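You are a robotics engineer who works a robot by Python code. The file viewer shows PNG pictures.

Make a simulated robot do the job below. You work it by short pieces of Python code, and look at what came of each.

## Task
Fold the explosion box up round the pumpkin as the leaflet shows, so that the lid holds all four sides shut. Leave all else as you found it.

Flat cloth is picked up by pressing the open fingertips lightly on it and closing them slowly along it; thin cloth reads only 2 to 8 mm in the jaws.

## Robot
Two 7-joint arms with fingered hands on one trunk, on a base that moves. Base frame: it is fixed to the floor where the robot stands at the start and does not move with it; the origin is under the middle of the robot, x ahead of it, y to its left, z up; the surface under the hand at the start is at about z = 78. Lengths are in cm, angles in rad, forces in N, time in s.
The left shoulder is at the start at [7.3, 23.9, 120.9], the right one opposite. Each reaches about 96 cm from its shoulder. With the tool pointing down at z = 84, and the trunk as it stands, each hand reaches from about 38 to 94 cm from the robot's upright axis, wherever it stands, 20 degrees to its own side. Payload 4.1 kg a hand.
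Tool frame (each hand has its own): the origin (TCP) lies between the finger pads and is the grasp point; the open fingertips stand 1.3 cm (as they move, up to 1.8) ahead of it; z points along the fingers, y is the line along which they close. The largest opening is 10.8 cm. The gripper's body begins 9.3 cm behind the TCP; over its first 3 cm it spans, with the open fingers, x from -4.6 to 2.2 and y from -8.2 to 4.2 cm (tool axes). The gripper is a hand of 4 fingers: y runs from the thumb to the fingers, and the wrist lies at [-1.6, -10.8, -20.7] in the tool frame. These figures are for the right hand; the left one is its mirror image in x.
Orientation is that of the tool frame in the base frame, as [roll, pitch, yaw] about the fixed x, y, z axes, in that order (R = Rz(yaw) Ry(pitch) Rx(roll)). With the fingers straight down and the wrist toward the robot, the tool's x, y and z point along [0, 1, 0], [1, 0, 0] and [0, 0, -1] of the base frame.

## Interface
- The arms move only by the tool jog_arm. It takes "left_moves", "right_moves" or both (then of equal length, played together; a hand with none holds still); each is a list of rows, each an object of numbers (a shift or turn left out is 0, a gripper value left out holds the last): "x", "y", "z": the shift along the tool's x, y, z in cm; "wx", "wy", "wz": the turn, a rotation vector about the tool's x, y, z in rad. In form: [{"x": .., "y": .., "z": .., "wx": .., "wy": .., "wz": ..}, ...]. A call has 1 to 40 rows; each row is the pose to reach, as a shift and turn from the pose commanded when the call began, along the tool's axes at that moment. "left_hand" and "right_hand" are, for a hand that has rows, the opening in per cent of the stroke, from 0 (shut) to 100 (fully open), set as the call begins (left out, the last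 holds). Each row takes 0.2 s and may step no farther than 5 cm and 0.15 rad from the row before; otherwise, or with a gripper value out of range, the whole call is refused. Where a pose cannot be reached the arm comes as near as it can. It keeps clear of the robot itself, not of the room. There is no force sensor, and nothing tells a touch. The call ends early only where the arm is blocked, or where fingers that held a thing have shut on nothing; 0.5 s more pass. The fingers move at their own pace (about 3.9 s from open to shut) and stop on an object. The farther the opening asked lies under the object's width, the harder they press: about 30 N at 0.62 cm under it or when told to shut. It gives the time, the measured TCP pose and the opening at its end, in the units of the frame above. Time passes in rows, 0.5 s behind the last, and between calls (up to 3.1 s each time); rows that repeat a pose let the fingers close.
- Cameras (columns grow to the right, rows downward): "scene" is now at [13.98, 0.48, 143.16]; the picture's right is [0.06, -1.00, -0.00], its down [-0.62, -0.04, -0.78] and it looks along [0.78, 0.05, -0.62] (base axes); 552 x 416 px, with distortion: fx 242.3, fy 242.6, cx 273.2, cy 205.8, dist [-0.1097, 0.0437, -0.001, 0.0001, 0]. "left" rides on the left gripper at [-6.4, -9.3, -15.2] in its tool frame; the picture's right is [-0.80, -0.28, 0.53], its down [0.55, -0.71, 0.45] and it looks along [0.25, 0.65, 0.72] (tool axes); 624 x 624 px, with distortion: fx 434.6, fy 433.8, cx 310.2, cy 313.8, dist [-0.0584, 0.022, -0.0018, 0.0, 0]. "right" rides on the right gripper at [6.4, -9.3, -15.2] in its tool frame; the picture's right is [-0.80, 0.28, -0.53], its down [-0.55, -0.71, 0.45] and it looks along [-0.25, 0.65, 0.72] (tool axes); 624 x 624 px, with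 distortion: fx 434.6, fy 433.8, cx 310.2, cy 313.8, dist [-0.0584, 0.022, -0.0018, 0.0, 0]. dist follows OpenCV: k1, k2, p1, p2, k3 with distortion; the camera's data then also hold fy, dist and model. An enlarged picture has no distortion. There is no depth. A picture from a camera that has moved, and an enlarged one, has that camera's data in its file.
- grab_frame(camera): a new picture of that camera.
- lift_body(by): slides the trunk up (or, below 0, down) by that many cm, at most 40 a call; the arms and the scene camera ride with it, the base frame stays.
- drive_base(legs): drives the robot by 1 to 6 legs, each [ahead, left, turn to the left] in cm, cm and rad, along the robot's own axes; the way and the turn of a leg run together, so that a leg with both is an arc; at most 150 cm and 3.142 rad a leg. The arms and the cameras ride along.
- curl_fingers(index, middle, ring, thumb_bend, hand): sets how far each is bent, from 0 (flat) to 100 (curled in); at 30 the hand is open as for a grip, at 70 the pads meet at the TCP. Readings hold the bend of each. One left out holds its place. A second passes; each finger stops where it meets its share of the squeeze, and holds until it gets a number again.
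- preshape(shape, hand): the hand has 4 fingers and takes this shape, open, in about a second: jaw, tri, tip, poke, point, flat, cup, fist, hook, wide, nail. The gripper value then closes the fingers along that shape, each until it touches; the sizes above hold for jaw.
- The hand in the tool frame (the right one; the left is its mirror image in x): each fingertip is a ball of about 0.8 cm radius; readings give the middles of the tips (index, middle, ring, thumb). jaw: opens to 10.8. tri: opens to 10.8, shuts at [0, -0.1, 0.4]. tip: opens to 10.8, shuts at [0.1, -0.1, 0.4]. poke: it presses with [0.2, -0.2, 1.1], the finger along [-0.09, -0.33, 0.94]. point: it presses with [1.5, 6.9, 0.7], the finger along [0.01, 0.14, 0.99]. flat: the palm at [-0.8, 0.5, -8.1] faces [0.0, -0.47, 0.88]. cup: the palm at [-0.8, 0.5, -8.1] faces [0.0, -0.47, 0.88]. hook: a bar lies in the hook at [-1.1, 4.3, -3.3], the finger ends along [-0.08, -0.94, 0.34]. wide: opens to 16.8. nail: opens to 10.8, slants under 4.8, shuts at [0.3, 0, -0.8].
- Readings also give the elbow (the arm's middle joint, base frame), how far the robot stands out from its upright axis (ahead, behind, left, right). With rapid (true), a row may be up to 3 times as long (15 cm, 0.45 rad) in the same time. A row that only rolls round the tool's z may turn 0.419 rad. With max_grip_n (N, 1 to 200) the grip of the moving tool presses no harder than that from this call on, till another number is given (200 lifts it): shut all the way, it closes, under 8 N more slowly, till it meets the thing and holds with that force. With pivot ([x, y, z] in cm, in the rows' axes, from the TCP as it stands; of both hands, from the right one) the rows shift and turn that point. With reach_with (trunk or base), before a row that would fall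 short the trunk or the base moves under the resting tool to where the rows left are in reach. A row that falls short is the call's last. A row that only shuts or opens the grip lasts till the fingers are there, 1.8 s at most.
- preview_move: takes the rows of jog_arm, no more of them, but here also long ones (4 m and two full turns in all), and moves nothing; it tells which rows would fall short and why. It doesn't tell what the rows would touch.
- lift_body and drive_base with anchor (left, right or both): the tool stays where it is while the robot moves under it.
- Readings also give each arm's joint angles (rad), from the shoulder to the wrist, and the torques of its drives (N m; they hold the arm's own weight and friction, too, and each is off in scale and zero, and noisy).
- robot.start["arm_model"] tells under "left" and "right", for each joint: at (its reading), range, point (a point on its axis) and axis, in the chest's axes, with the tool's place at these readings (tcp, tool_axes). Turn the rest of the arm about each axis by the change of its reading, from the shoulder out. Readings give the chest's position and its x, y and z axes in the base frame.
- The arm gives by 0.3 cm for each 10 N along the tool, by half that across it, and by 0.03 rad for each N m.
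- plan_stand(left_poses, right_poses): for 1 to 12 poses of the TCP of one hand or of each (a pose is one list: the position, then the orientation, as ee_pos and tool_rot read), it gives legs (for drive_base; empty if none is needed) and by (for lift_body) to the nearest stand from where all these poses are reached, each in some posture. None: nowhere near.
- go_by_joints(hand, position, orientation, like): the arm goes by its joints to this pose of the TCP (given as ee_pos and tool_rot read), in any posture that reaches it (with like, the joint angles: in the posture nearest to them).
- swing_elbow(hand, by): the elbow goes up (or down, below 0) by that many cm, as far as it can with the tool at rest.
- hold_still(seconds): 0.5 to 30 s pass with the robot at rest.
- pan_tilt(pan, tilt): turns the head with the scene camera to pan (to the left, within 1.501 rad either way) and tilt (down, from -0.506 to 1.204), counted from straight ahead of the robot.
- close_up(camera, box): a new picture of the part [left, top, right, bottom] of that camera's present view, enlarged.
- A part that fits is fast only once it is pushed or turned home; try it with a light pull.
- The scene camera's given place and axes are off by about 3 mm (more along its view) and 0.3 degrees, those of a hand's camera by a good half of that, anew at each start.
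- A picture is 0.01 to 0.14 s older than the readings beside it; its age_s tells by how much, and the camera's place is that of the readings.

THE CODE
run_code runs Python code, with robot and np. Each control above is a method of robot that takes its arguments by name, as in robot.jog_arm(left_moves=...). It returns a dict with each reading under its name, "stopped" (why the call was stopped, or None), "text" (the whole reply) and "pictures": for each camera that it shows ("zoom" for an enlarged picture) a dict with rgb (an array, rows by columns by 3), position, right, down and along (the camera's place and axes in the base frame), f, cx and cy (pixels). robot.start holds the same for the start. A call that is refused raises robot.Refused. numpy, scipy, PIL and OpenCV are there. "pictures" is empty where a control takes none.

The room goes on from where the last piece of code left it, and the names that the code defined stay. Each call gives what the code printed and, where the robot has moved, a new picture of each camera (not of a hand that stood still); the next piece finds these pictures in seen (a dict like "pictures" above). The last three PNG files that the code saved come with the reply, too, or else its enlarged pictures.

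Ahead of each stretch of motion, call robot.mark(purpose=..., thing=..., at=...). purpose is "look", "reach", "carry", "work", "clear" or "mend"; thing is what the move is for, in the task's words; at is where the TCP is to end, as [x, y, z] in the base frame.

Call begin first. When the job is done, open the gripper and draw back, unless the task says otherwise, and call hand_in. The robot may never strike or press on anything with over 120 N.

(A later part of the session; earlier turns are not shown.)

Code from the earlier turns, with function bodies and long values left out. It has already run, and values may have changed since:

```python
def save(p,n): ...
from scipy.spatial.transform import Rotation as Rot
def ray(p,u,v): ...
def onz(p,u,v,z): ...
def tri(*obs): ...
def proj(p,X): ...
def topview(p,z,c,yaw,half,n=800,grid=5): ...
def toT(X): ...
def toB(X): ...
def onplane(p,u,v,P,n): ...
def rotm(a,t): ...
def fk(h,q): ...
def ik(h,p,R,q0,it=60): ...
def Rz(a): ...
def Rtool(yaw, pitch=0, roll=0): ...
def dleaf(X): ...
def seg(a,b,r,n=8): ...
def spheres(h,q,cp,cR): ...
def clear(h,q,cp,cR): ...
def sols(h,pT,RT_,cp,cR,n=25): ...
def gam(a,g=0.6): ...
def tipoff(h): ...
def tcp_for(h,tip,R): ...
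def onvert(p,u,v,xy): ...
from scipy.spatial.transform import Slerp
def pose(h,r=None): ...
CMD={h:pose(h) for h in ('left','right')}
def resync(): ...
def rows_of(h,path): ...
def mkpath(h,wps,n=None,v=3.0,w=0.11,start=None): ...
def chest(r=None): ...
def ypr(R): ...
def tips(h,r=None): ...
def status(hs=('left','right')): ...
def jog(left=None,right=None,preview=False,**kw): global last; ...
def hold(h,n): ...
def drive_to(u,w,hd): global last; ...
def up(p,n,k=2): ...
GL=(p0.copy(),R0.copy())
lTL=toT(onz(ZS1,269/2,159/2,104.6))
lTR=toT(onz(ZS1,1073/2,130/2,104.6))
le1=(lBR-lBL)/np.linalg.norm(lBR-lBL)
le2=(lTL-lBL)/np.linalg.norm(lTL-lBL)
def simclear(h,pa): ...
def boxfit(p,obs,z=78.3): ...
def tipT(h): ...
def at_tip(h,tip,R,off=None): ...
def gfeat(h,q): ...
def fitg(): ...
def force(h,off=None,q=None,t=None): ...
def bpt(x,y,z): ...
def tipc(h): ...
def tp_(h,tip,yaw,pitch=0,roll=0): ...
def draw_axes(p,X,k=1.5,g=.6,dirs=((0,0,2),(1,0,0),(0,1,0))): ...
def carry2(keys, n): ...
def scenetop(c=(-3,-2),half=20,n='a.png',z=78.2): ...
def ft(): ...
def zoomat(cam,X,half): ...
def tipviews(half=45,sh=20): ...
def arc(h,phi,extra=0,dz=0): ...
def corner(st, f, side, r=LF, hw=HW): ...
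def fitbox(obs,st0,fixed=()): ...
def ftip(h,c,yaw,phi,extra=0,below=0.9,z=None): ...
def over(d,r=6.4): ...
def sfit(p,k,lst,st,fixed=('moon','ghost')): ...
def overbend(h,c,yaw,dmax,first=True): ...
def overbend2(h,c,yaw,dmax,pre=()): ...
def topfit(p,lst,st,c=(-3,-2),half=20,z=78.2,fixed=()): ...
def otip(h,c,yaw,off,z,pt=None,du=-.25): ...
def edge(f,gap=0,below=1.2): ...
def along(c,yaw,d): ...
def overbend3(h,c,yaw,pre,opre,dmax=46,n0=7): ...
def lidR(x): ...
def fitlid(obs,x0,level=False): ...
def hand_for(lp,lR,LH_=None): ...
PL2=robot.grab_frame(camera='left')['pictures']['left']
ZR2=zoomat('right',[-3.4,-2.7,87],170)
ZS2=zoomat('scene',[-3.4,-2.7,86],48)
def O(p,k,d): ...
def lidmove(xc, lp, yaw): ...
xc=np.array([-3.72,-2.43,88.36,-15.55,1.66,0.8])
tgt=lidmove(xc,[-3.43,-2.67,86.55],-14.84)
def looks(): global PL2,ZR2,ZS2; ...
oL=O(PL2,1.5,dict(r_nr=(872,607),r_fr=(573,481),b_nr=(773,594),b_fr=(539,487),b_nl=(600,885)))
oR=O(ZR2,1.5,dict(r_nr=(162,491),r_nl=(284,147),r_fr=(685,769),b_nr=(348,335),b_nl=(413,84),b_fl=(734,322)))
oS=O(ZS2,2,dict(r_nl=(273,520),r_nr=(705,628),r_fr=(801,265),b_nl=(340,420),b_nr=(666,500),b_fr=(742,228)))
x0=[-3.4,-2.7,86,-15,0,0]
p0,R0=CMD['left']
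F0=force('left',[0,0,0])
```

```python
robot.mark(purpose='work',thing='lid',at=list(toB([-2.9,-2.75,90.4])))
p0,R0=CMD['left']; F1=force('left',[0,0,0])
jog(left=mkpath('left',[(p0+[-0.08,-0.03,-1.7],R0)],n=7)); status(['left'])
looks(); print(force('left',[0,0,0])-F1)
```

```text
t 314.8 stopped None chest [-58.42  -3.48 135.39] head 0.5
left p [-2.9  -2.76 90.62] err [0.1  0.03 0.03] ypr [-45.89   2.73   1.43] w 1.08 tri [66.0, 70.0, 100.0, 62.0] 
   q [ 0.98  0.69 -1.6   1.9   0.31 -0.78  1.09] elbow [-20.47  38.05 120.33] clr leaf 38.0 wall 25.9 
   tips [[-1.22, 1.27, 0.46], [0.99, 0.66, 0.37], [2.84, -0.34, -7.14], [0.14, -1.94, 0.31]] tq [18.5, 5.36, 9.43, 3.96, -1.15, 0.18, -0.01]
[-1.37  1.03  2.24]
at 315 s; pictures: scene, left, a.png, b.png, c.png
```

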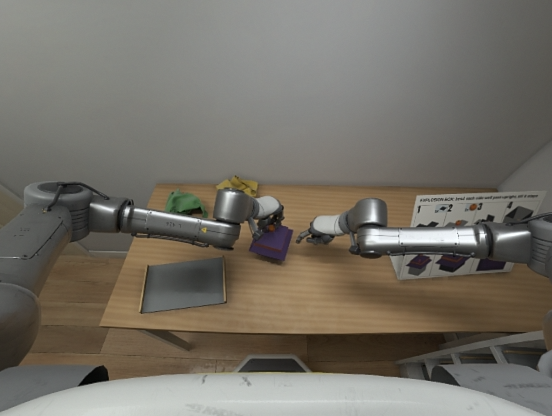

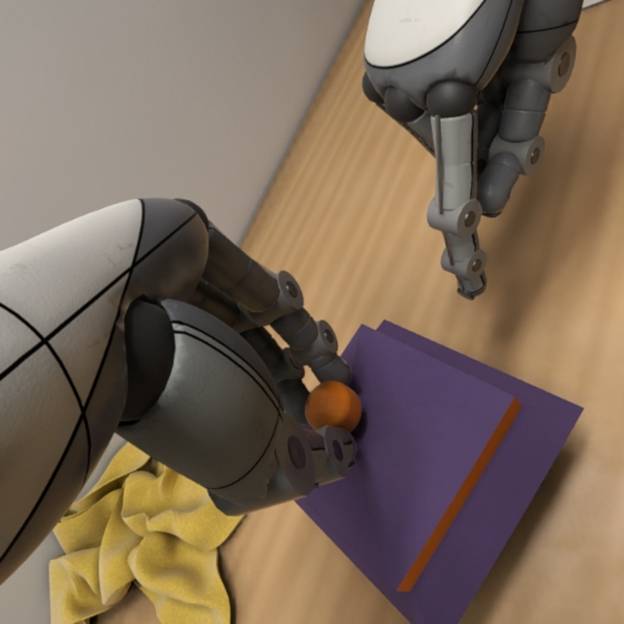

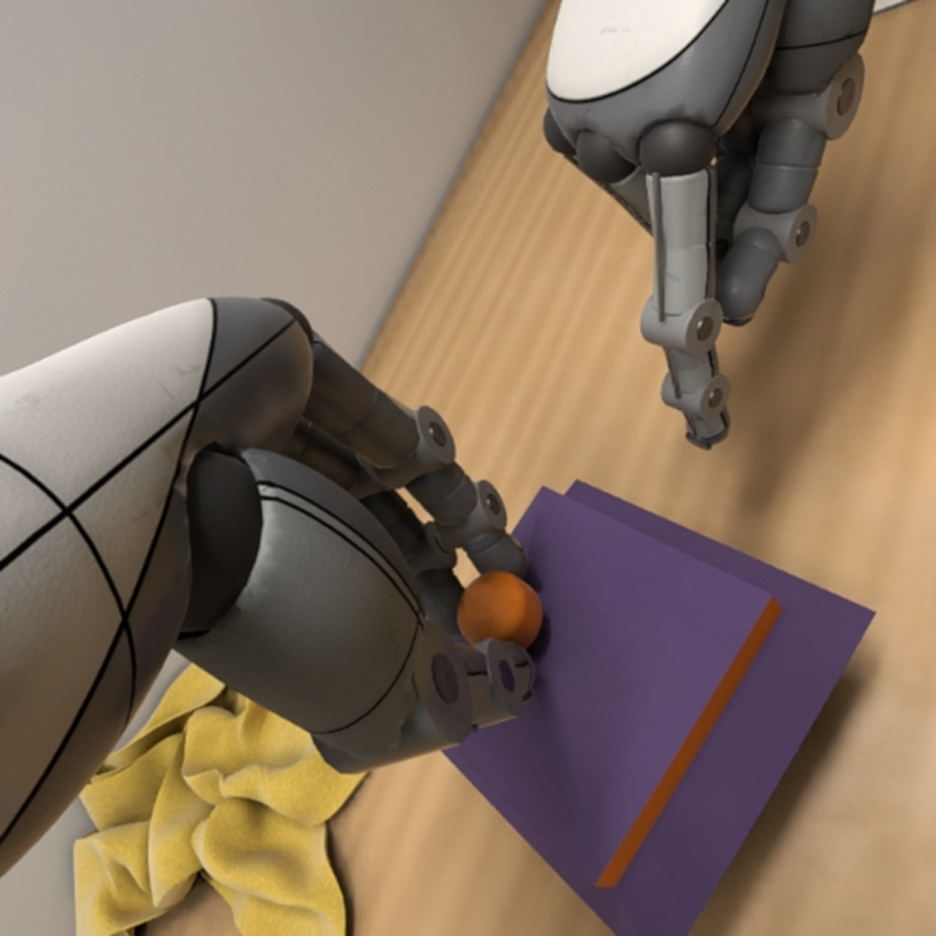

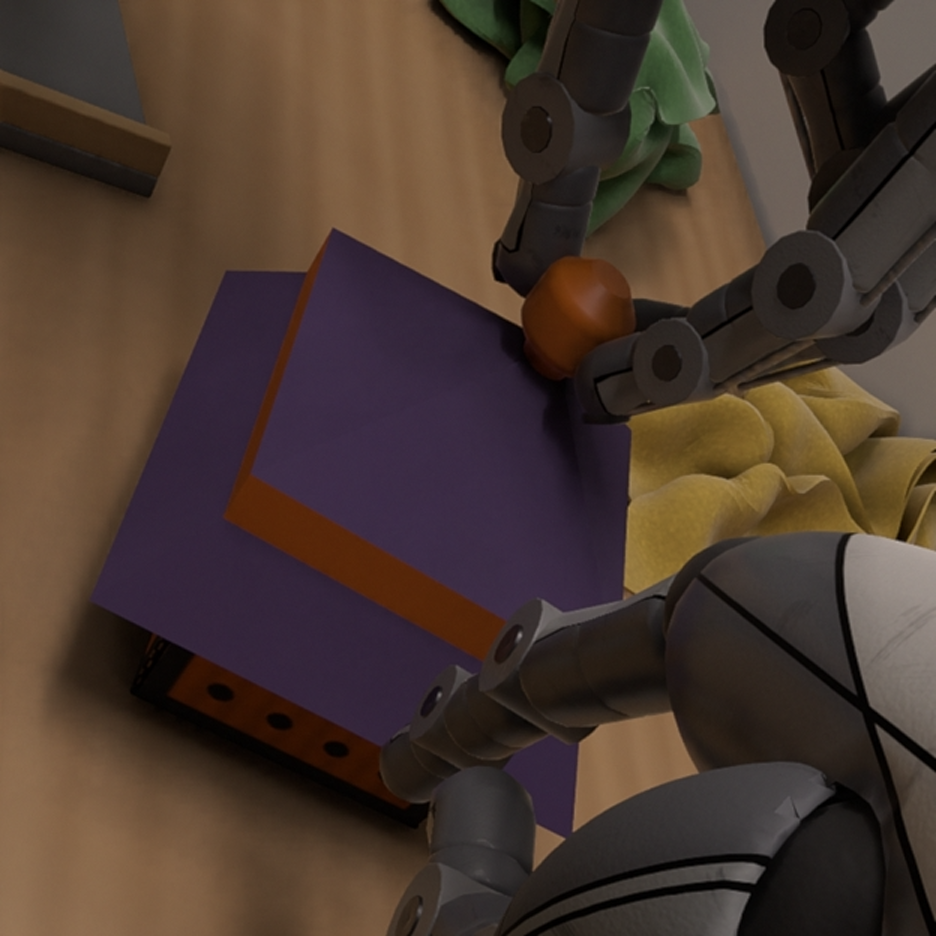

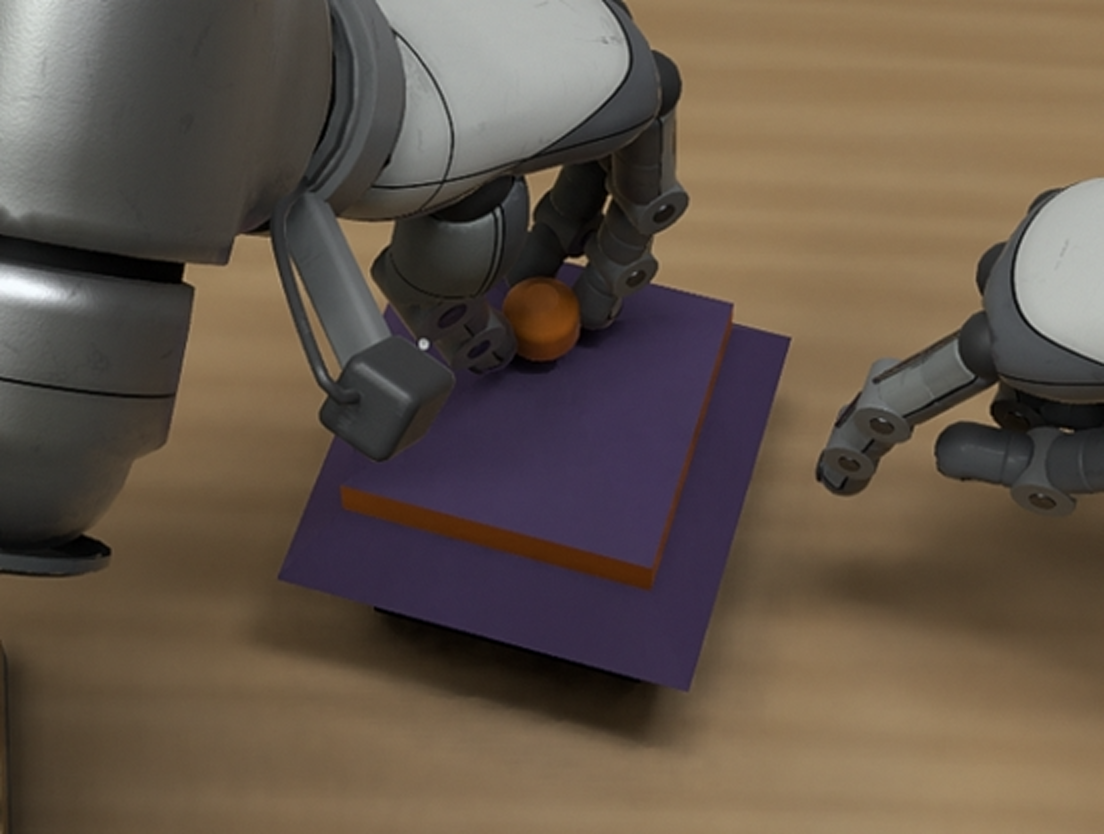

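```python
oL=O(PL2,1.5,dict(r_nr=(875,612),r_fr=(577,479),b_nr=(774,597),b_fr=(543,486),b_nl=(595,885)))
oR=O(ZR2,1.5,dict(r_nr=(91,600),r_nl=(225,270),r_fr=(572,838),b_nr=(251,474),b_nl=(333,227)))
oS=O(ZS2,2,dict(r_nl=(278,579),r_nr=(689,691),r_fr=(791,338),b_nl=(342,485),b_nr=(653,569),b_fr=(733,304)))
x0=[-3.4,-2.7,83,-15,0,0]
for o in (oL,oR,oS,oL+oR+oS): x=fitlid(o,x0)
ZRa=ZR2
p0,R0=CMD['left']
jog(left=mkpath('left',[(p0+[0,0,-0.35],R0)],n=3)); status(['left'])
looks(); print(force('left',[0,0,0])-F1)
```

```text
lid [ -3.52  -2.81  82.65 -16.26  -0.2   -0.7 ] bias [0. 0. 0.] cost 0.9
lid [ -3.54  -2.8   82.78 -15.97   0.09  -0.22] bias [ 0.  0. -0.] cost 0.8
lid [ -3.27  -2.38  82.32 -16.02   0.38   0.18] bias [-0.  0.  0.] cost 1.3
lid [ -3.48  -2.64  82.67 -16.1    0.07  -0.11] bias [-0.06 -0.13  0.05 -0.03 -0.12  0.07  0.09  0.25 -0.12] cost 8.8
t 315.9 stopped None chest [-58.58  -3.45 135.41] head 0.5
left p [-2.96 -2.83 90.58] err [ 0.03 -0.04  0.34] ypr [-45.83   2.9    1.32] w 1.14 tri [67.0, 71.0, 100.0, 61.0] 
   q [ 0.98  0.69 -1.6   1.89  0.31 -0.78  1.09] elbow [-19.9   37.71 120.05] clr leaf 37.9 wall 26.0 
   tips [[-0.98, 1.12, 0.42], [1.01, 0.52, 0.37], [2.84, -0.34, -7.14], [0.1, -1.93, 0.21]] tq [16.3, 5.42, 6.5, 3.31, -0.27, -0.06, -0.09]
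[0.17 0.57 7.71]
at 316 s; pictures: scene, a.png, b.png, c.png
```

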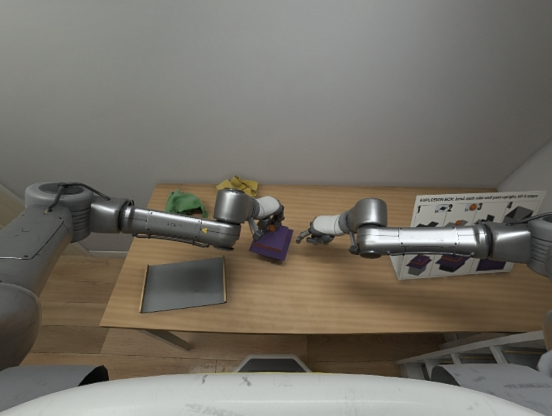

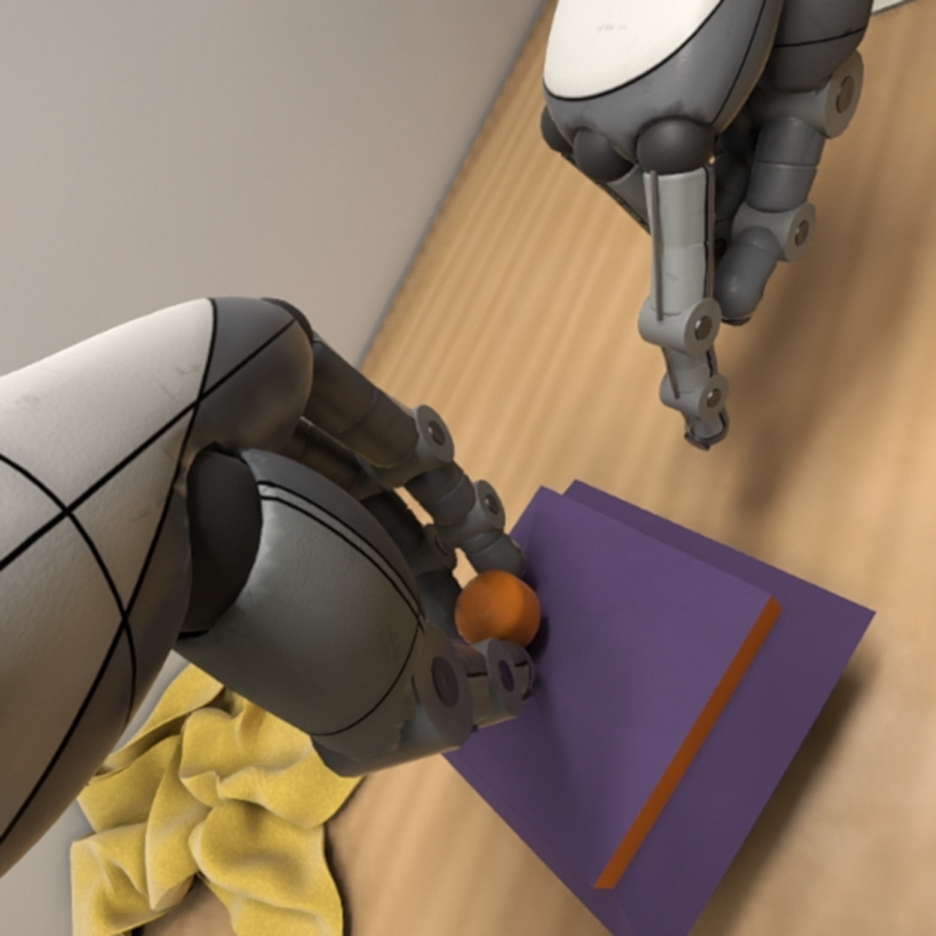

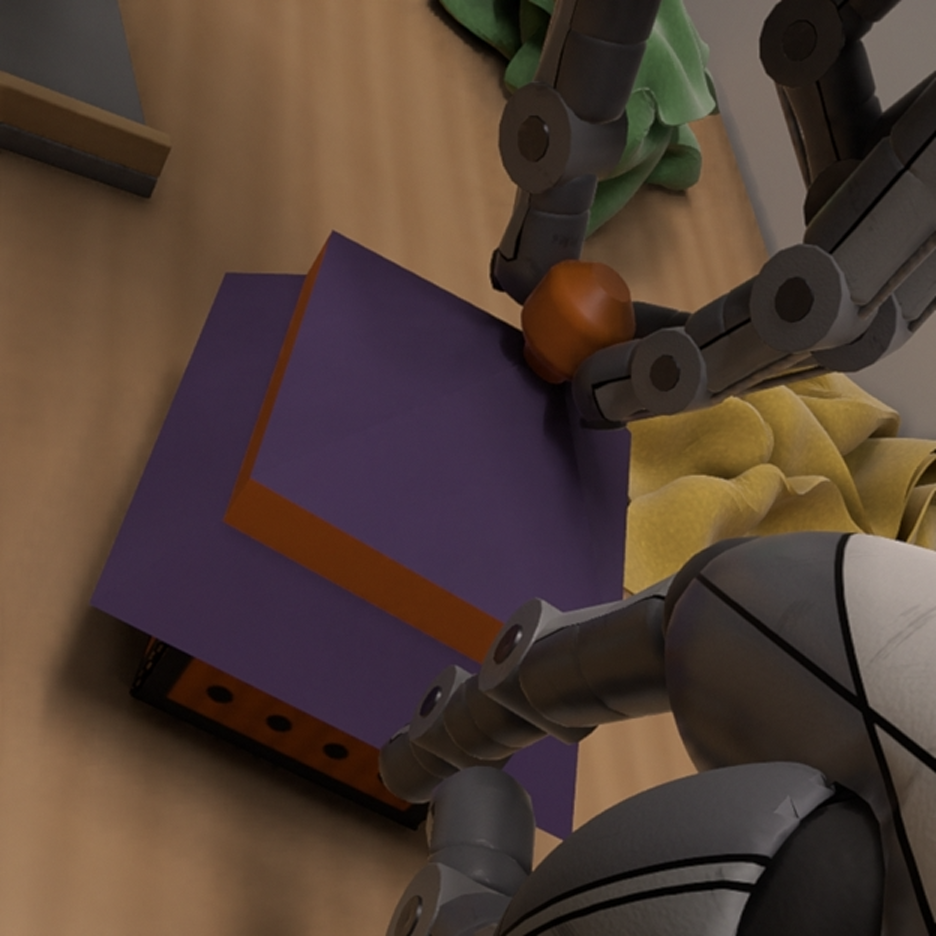

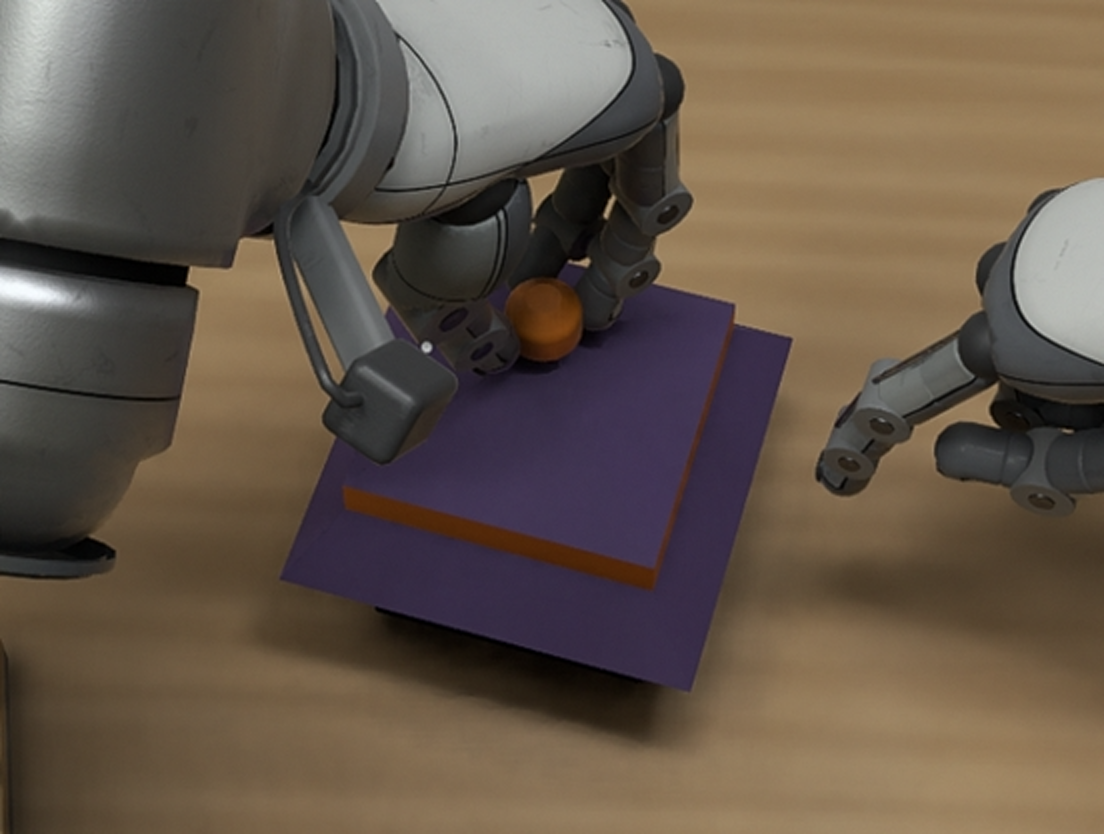

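```python
print(le1,le2,GL[0],lTL,lTR)
BC=np.array([-3.5,-2.72]); by=-16.0; bn=np.array([np.cos(np.radians(by)),np.sin(np.radians(by))]); bl=np.array([-bn[1],bn[0]])
p0,R0=CMD['left']
q1=np.r_[BC-20.0*bn-1.0*bl,87.0]; Rp=Rtool(by,-10)
Rm_=Slerp([0,1],Rot.from_matrix([R0,Rp]))([0.5]).as_matrix()[0]
paL=mkpath('left',[(p0+[0,0,4.2],R0),(np.r_[BC-10*bn,95.0],Rm_),(q1,Rp)],v=1.8,start=(p0+[0,0,0.35],R0))
Rg2=Rtool(3.3,-26); G2=np.array(GL[0])
pr,Rr=CMD['right']
Rm2=Slerp([0,1],Rot.from_matrix([Rr,Rg2]))([0.35,0.7]).as_matrix()
paR=mkpath('right',[((-8,-27,103),Rm2[0]),((-3,-43,113),Rm2[1]),(G2+9*le2,Rg2)],v=3)
print(len(paL),len(paR)); print(simclear('right',paR))
n=max(len(paL),len(paR))
paL=mkpath('left',[(p0+[0,0,4.2],R0),(np.r_[BC-10*bn,95.0],Rm_),(q1,Rp)],n=n,v=1.8,start=(p0+[0,0,0.35],R0))
jog(left=paL,right=paR,preview=True);
```

```text
[ 0.06 -1.    0.  ] [0.5  0.03 0.87] [ -1.4  -62.15 102.94] [ -1.48 -44.25 104.6 ] [  0.67 -85.96 104.6 ]
19 24
(array([13.44, 13.88, 14.48, 15.26, 16.03, 15.8 , 15.19, 14.71, 14.32, 13.32, 12.49, 11.99, 11.81, 11.83, 11.86, 11.88, 11.95, 11.99, 11.99, 11.93, 11.81,
       11.64, 11.43, 11.21]), array([ 1.17,  1.42, -1.31,  1.37,  1.69, -1.18,  0.15]))
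every row is in reach
left fingertips at the last pose, as now bent (base frame): [[58.3, -10.2, 86.3], [57.2, -8.4, 86.4], [57.2, -6.5, 93.9], [55.2, -9.8, 87.0]]
right fingertips at the last pose, as now bent (base frame): [[115.2, -48.0, 107.7], [113.1, -52.4, 116.4], [113.9, -53.8, 117.2], [113.9, -49.2, 111.7]]
at 316 s; pictures: scene
```

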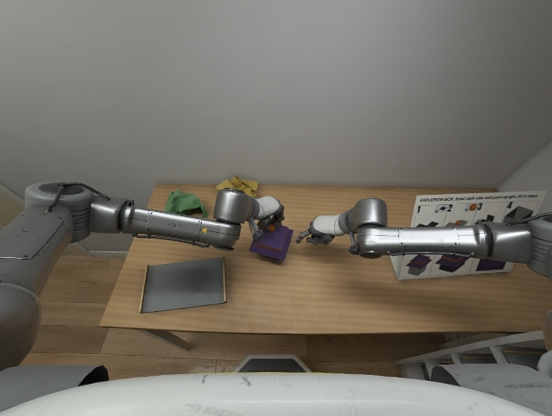

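```python
robot.mark(purpose='clear',thing='lid',at=list(toB(p0+[0,0,4.2])))
pa=[(p0+[0,0,0.2],R0)]+[(p0+[0,0,0.3],R0)]*4+mkpath('left',[(p0+[0,0,4.2],R0)],n=6,start=(p0+[0,0,0.3],R0))
jog(left=pa,left_hand=50); status(['left'])
looks()
```

```text
t 318.6 stopped None chest [-58.48  -3.45 135.28] head 0.5
left p [-2.99 -2.79 94.23] err [ 0.01  0.   -0.21] ypr [-45.83   2.9    1.32] w 5.38 tri [50.0, 50.0, 95.0, 50.0] 
   q [ 1.05  0.73 -1.59  1.98  0.37 -0.83  1.1 ] elbow [-19.13  38.45 122.89] clr leaf 37.8 wall 26.0 
   tips [[-0.88, 3.38, 0.39], [1.0, 3.34, 0.37], [2.72, -0.87, -5.97], [0.38, -3.52, 0.26]] tq [19.83, 5.33, 10.47, 4.02, -1.18, 0.22, 0.02]
at 319 s; pictures: scene, left, a.png, b.png, c.png
```

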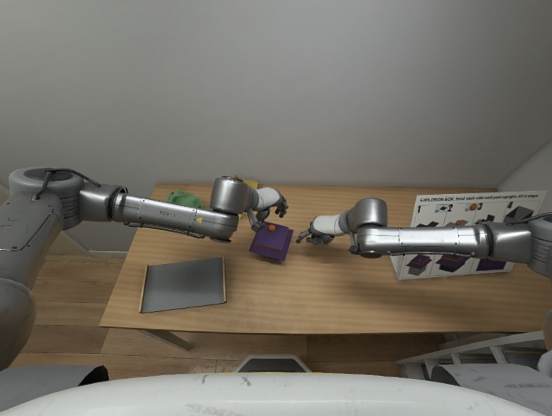

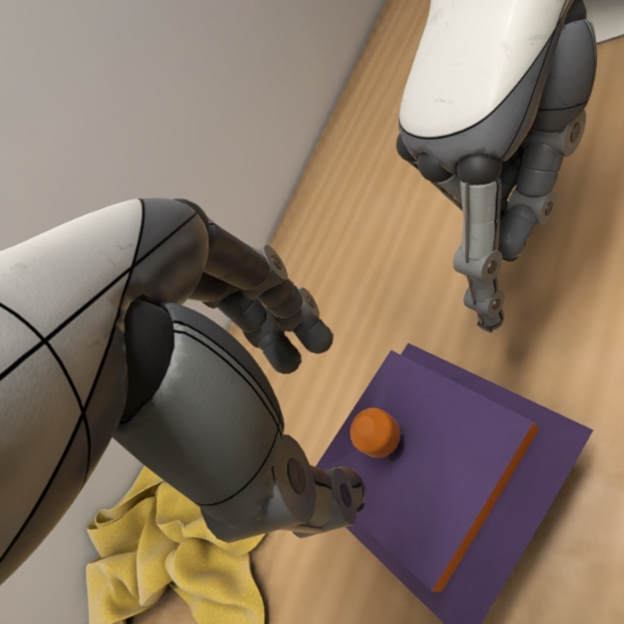

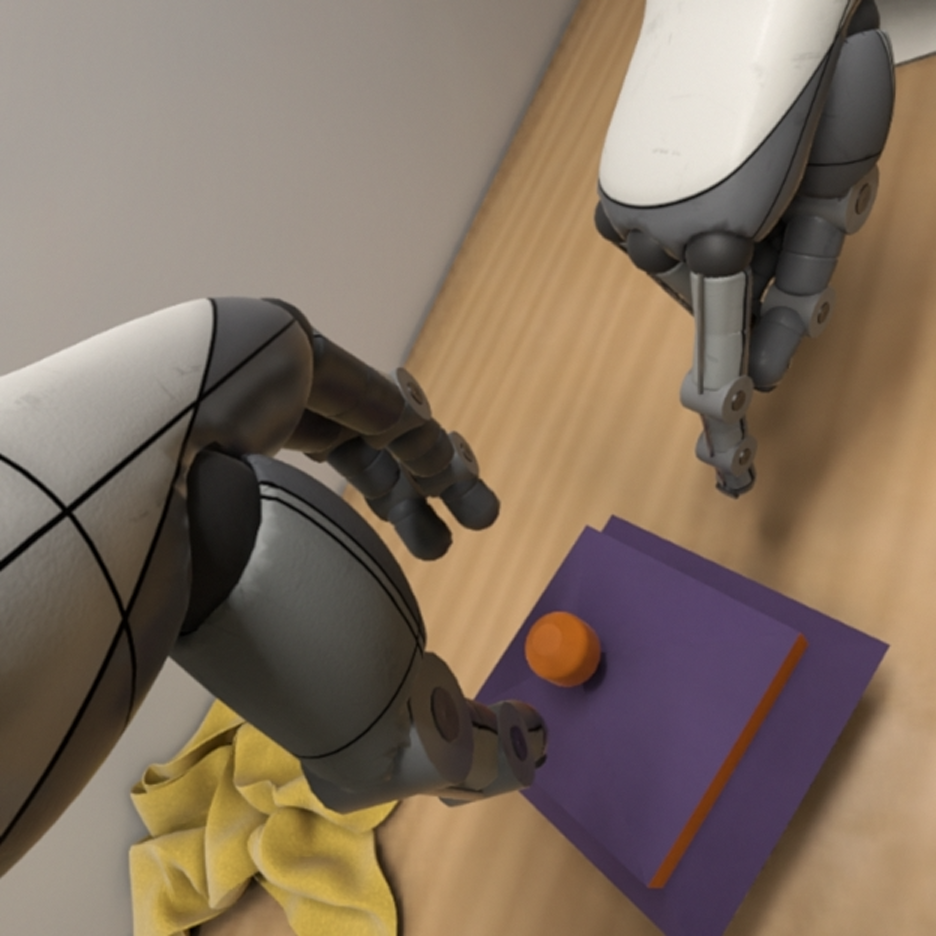

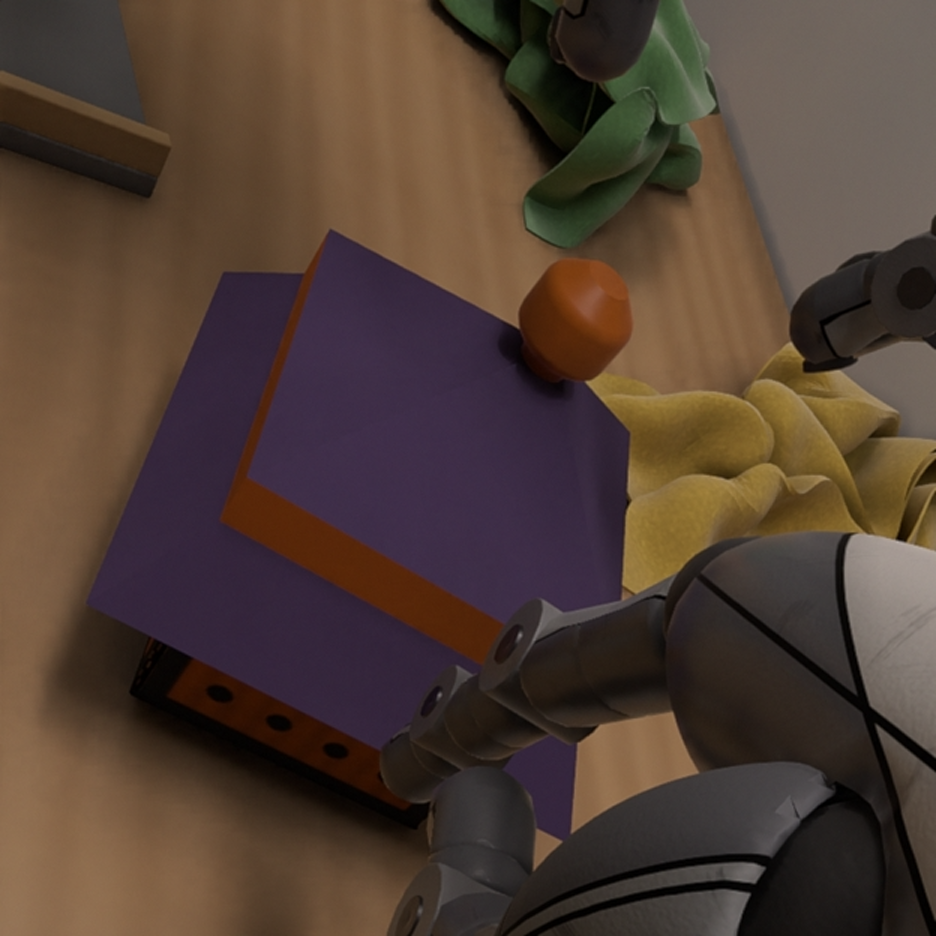

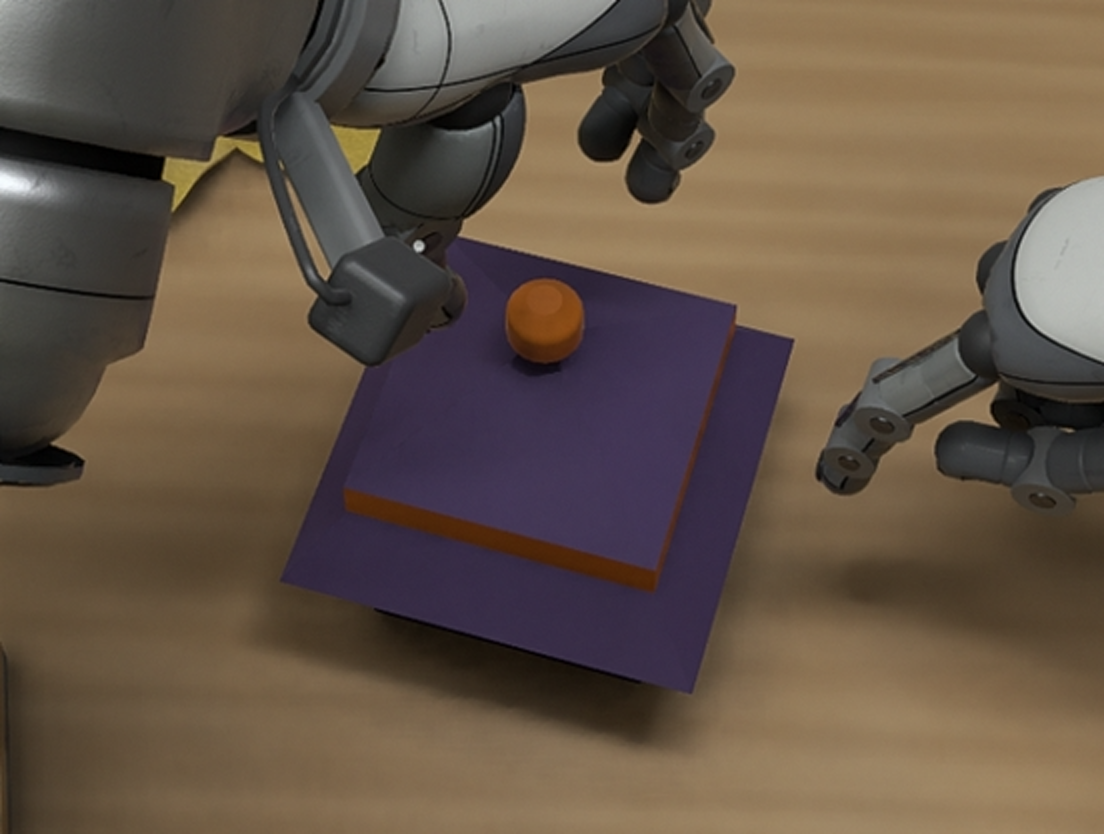

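```python
robot.mark(purpose='reach',thing='explosion box',at=list(toB(np.r_[BC-19*bn,80.0])))
last=robot.preshape(shape='flat',hand='left'); status(['left'])
ZS2=zoomat('scene',[-2,-4,96],60); up(ZS2,'c.png',2)
up(robot.grab_frame(camera='right')['pictures']['right'],'b.png',1.5)
```

```text
t 319.5 stopped None chest [-58.47  -3.46 135.28] head 0.5
left p [-2.98 -2.82 94.23] err [ 0.02 -0.03 -0.21] ypr [-45.78   2.78   1.38] w 0.0 flat [1.0, 5.0, 7.0, 32.0] 
   q [ 1.05  0.73 -1.59  1.98  0.37 -0.83  1.1 ] elbow [-19.17  38.32 123.18] clr leaf 37.7 wall 26.0 
   tips [[-1.28, 10.24, -2.43], [1.1, 10.81, -1.36], [3.53, 9.7, -1.69], [-1.31, 5.01, -2.59]] tq [19.06, 6.22, 10.2, 4.39, -1.38, 0.35, 0.03]
at 319 s; pictures: scene, left, c.png, b.png
```

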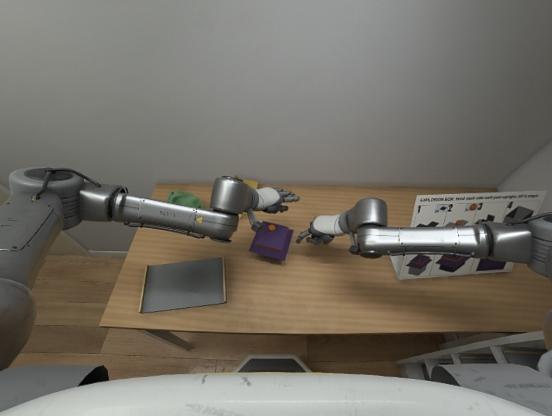

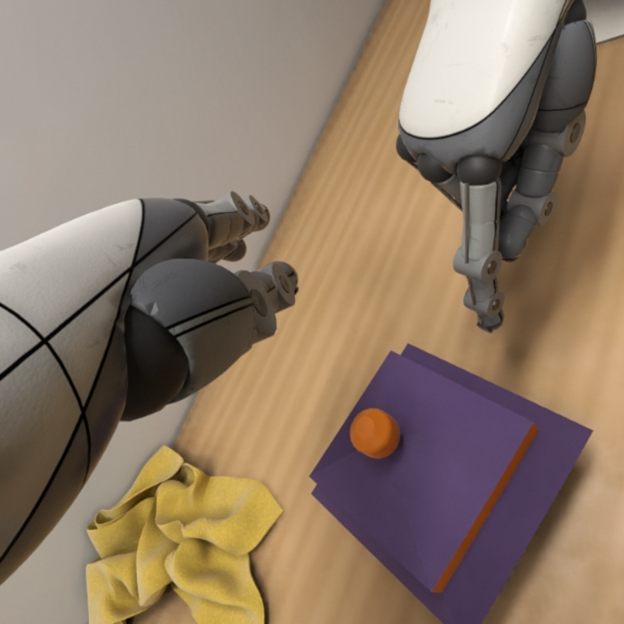

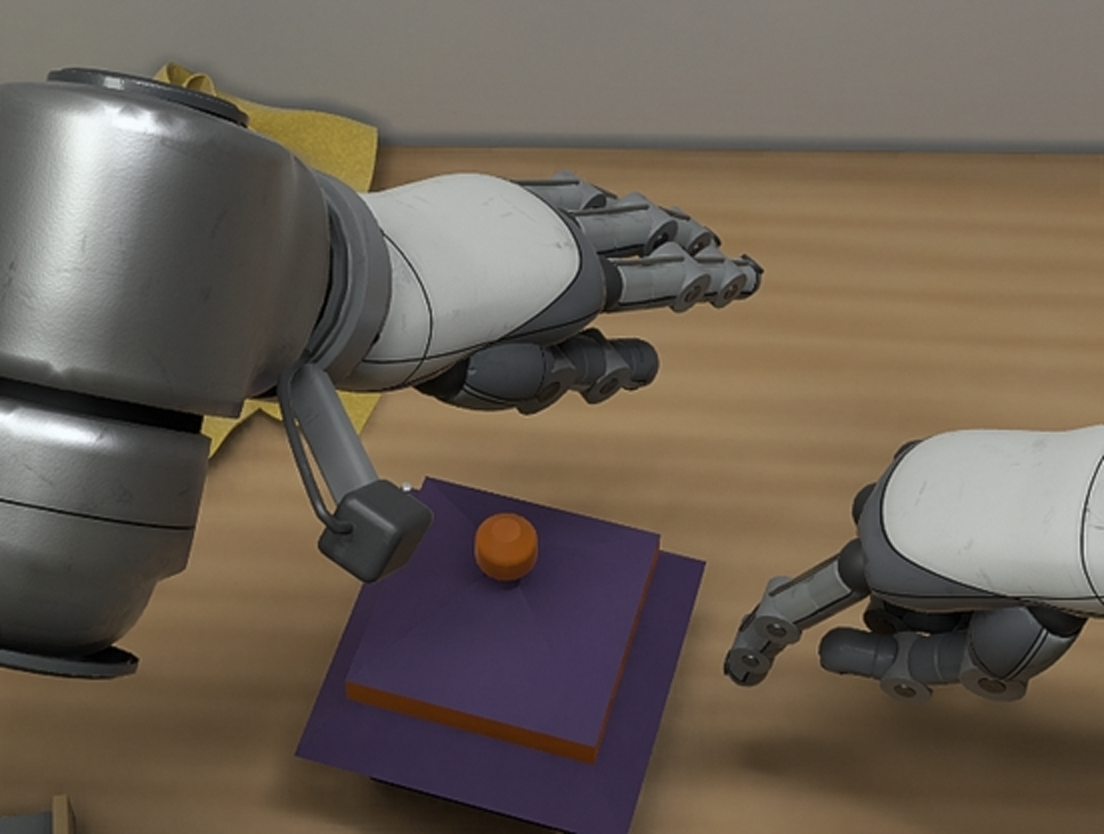

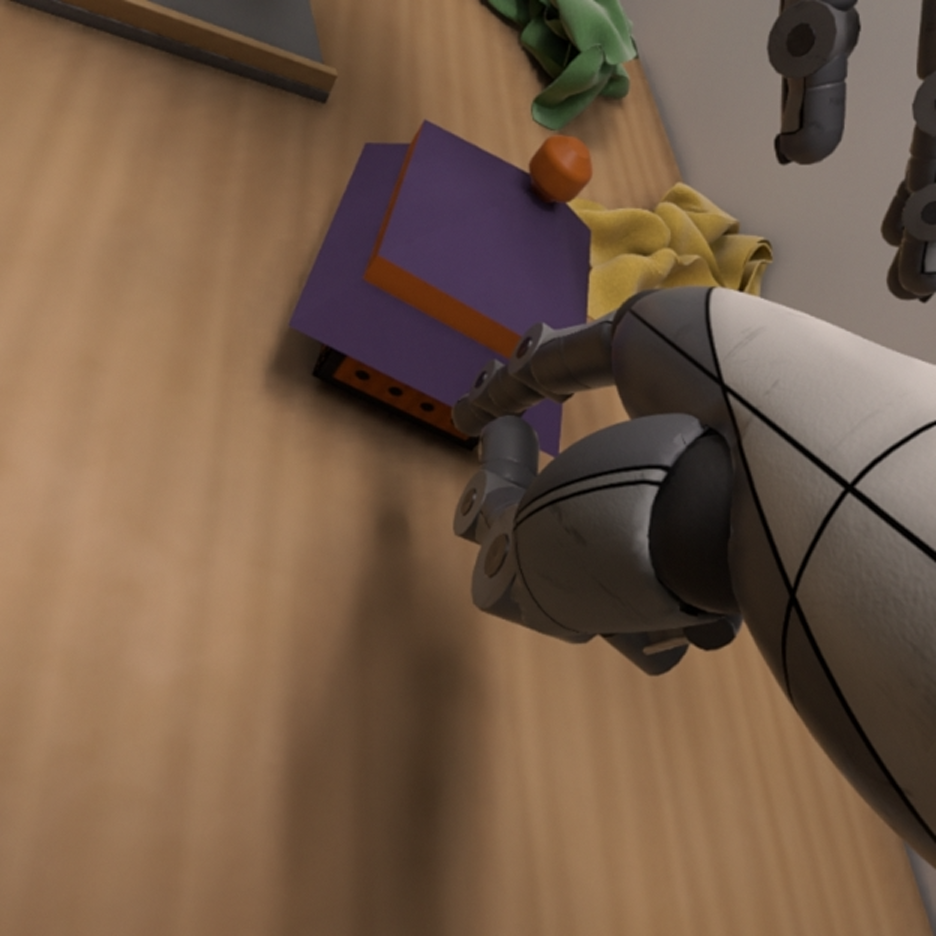

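```python
offP=np.array([2.3,10.7,-2.0])
def pushpose(s,z,yaw=-41,pitch=0,lat=0):
    R=Rtool(yaw,pitch); return np.r_[BC+s*bn+lat*bl,z]-R@offP,R
n=24
paL=mkpath('left',[pushpose(-4,95.0,-43),pushpose(-9,88.0),pushpose(-9,82.0)],n=n)
paR=mkpath('right',[((-8,-27,103),Rm2[0]),((-3,-43,113),Rm2[1]),(G2+9*le2,Rg2)],v=3,n=n)
print(np.round([np.r_[(p+R@offP-np.r_[BC,0])[:2]@bn,(p+R@offP)[2]] for p,R in paL],1).tolist())
r=jog(left=paL,right=paR,preview=True)
if 'every row is in reach' in r['text']:
    jog(left=paL,right=paR); status()
    ZS2=zoomat('scene',[-8,-2,84],60); up(ZS2,'c.png',2)
```

```text
[[9.8, 97.0], [8.8, 96.9], [7.6, 96.8], [6.3, 96.8], [5.0, 96.6], [3.7, 96.5], [2.4, 96.3], [1.1, 96.1], [-0.2, 95.9], [-1.5, 95.7], [-2.6, 95.4], [-3.7, 95.1], [-4.8, 94.6], [-6.0, 93.7], [-7.1, 92.5], [-8.0, 91.1], [-8.7, 89.7], [-9.0, 88.4], [-9.0, 87.2], [-9.0, 86.0], [-9.0, 84.9], [-9.0, 83.8], [-9.0, 82.9], [-9.0, 82.0]]
every row is in reach
left fingertips at the last pose, as now bent (base frame): [[66.3, -9.5, 82.3], [67.4, -7.2, 81.3], [66.8, -4.7, 81.6], [61.2, -8.4, 82.5]]
right fingertips at the last pose, as now bent (base frame): [[115.2, -48.0, 107.7], [113.1, -52.4, 116.4], [113.9, -53.8, 117.2], [113.9, -49.2, 111.7]]
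t 325.2 stopped None chest [-58.55  -3.44 135.47] head 0.5
left p [-21.57   5.11  80.  ] err [0.17 0.06 0.  ] ypr [-41.31   0.15   0.17] w 0.0 flat [1.0, 0.0, 0.0, 71.0] 
   q [ 0.55  0.81 -1.69  2.05 -0.21 -0.88  1.28] elbow [-33.15  44.99 111.92] clr leaf 47.1 wall 44.2 
   tips [[-1.16, 10.03, -2.35], [1.04, 11.41, -2.09], [3.57, 10.49, -2.6], [-1.47, 5.33, -3.01]] tq [11.37, 5.61, 6.03, 7.54, -1.38, 0.16, -0.01]
right p [  3.21 -61.98 110.68] err [ 0.14 -0.14 -0.05] ypr [  3.21 -26.1    0.29] w 0.0 point [28.0, 99.0, 100.0, 99.0] 
   q [ 1.16  1.42 -1.29  1.37  1.69 -1.19  0.14] elbow [-31.35 -60.38 139.98] clr leaf 11.3 wall 16.5 
   tips [[1.44, 6.82, 0.0], [-1.1, -0.68, -6.12], [-2.66, -1.06, -6.8], [1.02, 3.5, -2.98]] tq [18.25, 13.53, 8.22, -1.94, -1.0, 0.13, 0.12]
at 325 s; pictures: scene, right, left, c.png
```

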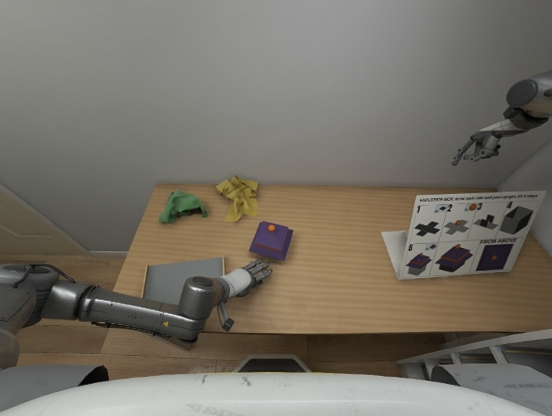

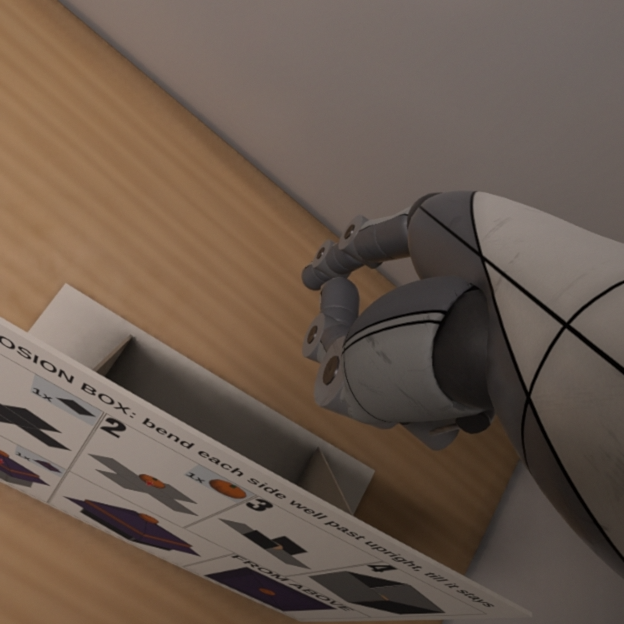

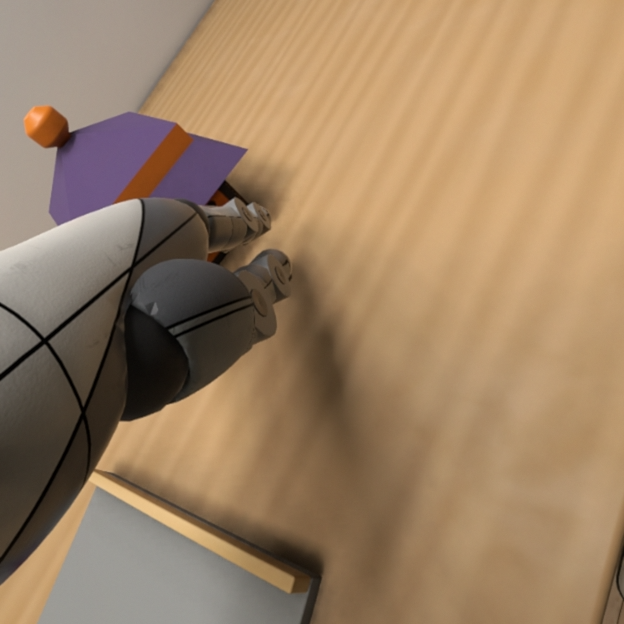

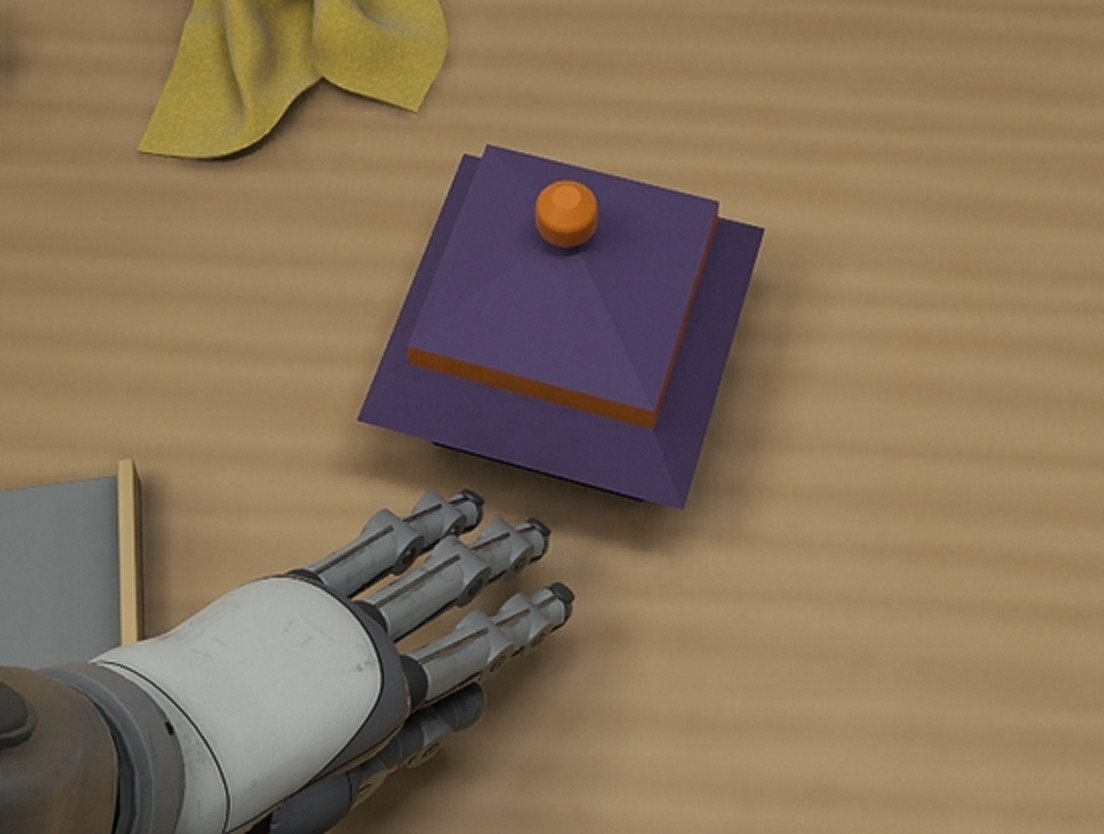

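```python
offP=np.array([2.3,10.95,-2.35])
robot.mark(purpose='work',thing='explosion box',at=list(toB(pushpose(14,79.85,-36,3)[0])))
paL=mkpath('left',[pushpose(-8,79.9,-36,3),pushpose(-5,79.85,-36,3),pushpose(1.0,79.85,-36,3)],v=0.85)
print(len(paL))
jog(left=paL); status(['left'])
ZS2=zoomat('scene',[0,-3,84],60); up(ZS2,'c.png',2)
```

```text
18
t 329.2 stopped None chest [-58.4   -3.54 135.4 ] head 0.5
left p [-12.57   1.5   76.74] err [ 0.07  0.   -0.19] ypr [-36.44   3.13   0.11] w 0.0 flat [1.0, 0.0, 0.0, 71.0] 
   q [ 0.6   0.67 -1.61  1.77 -0.16 -0.78  1.34] elbow [-29.85  40.03 110.13] clr leaf 43.2 wall 35.4 
   tips [[-1.16, 10.03, -2.35], [1.04, 11.41, -2.09], [3.57, 10.49, -2.6], [-1.47, 5.33, -3.01]] tq [13.66, 5.36, 7.36, 6.51, -1.32, 0.24, 0.01]
at 329 s; pictures: scene, left, c.png
```

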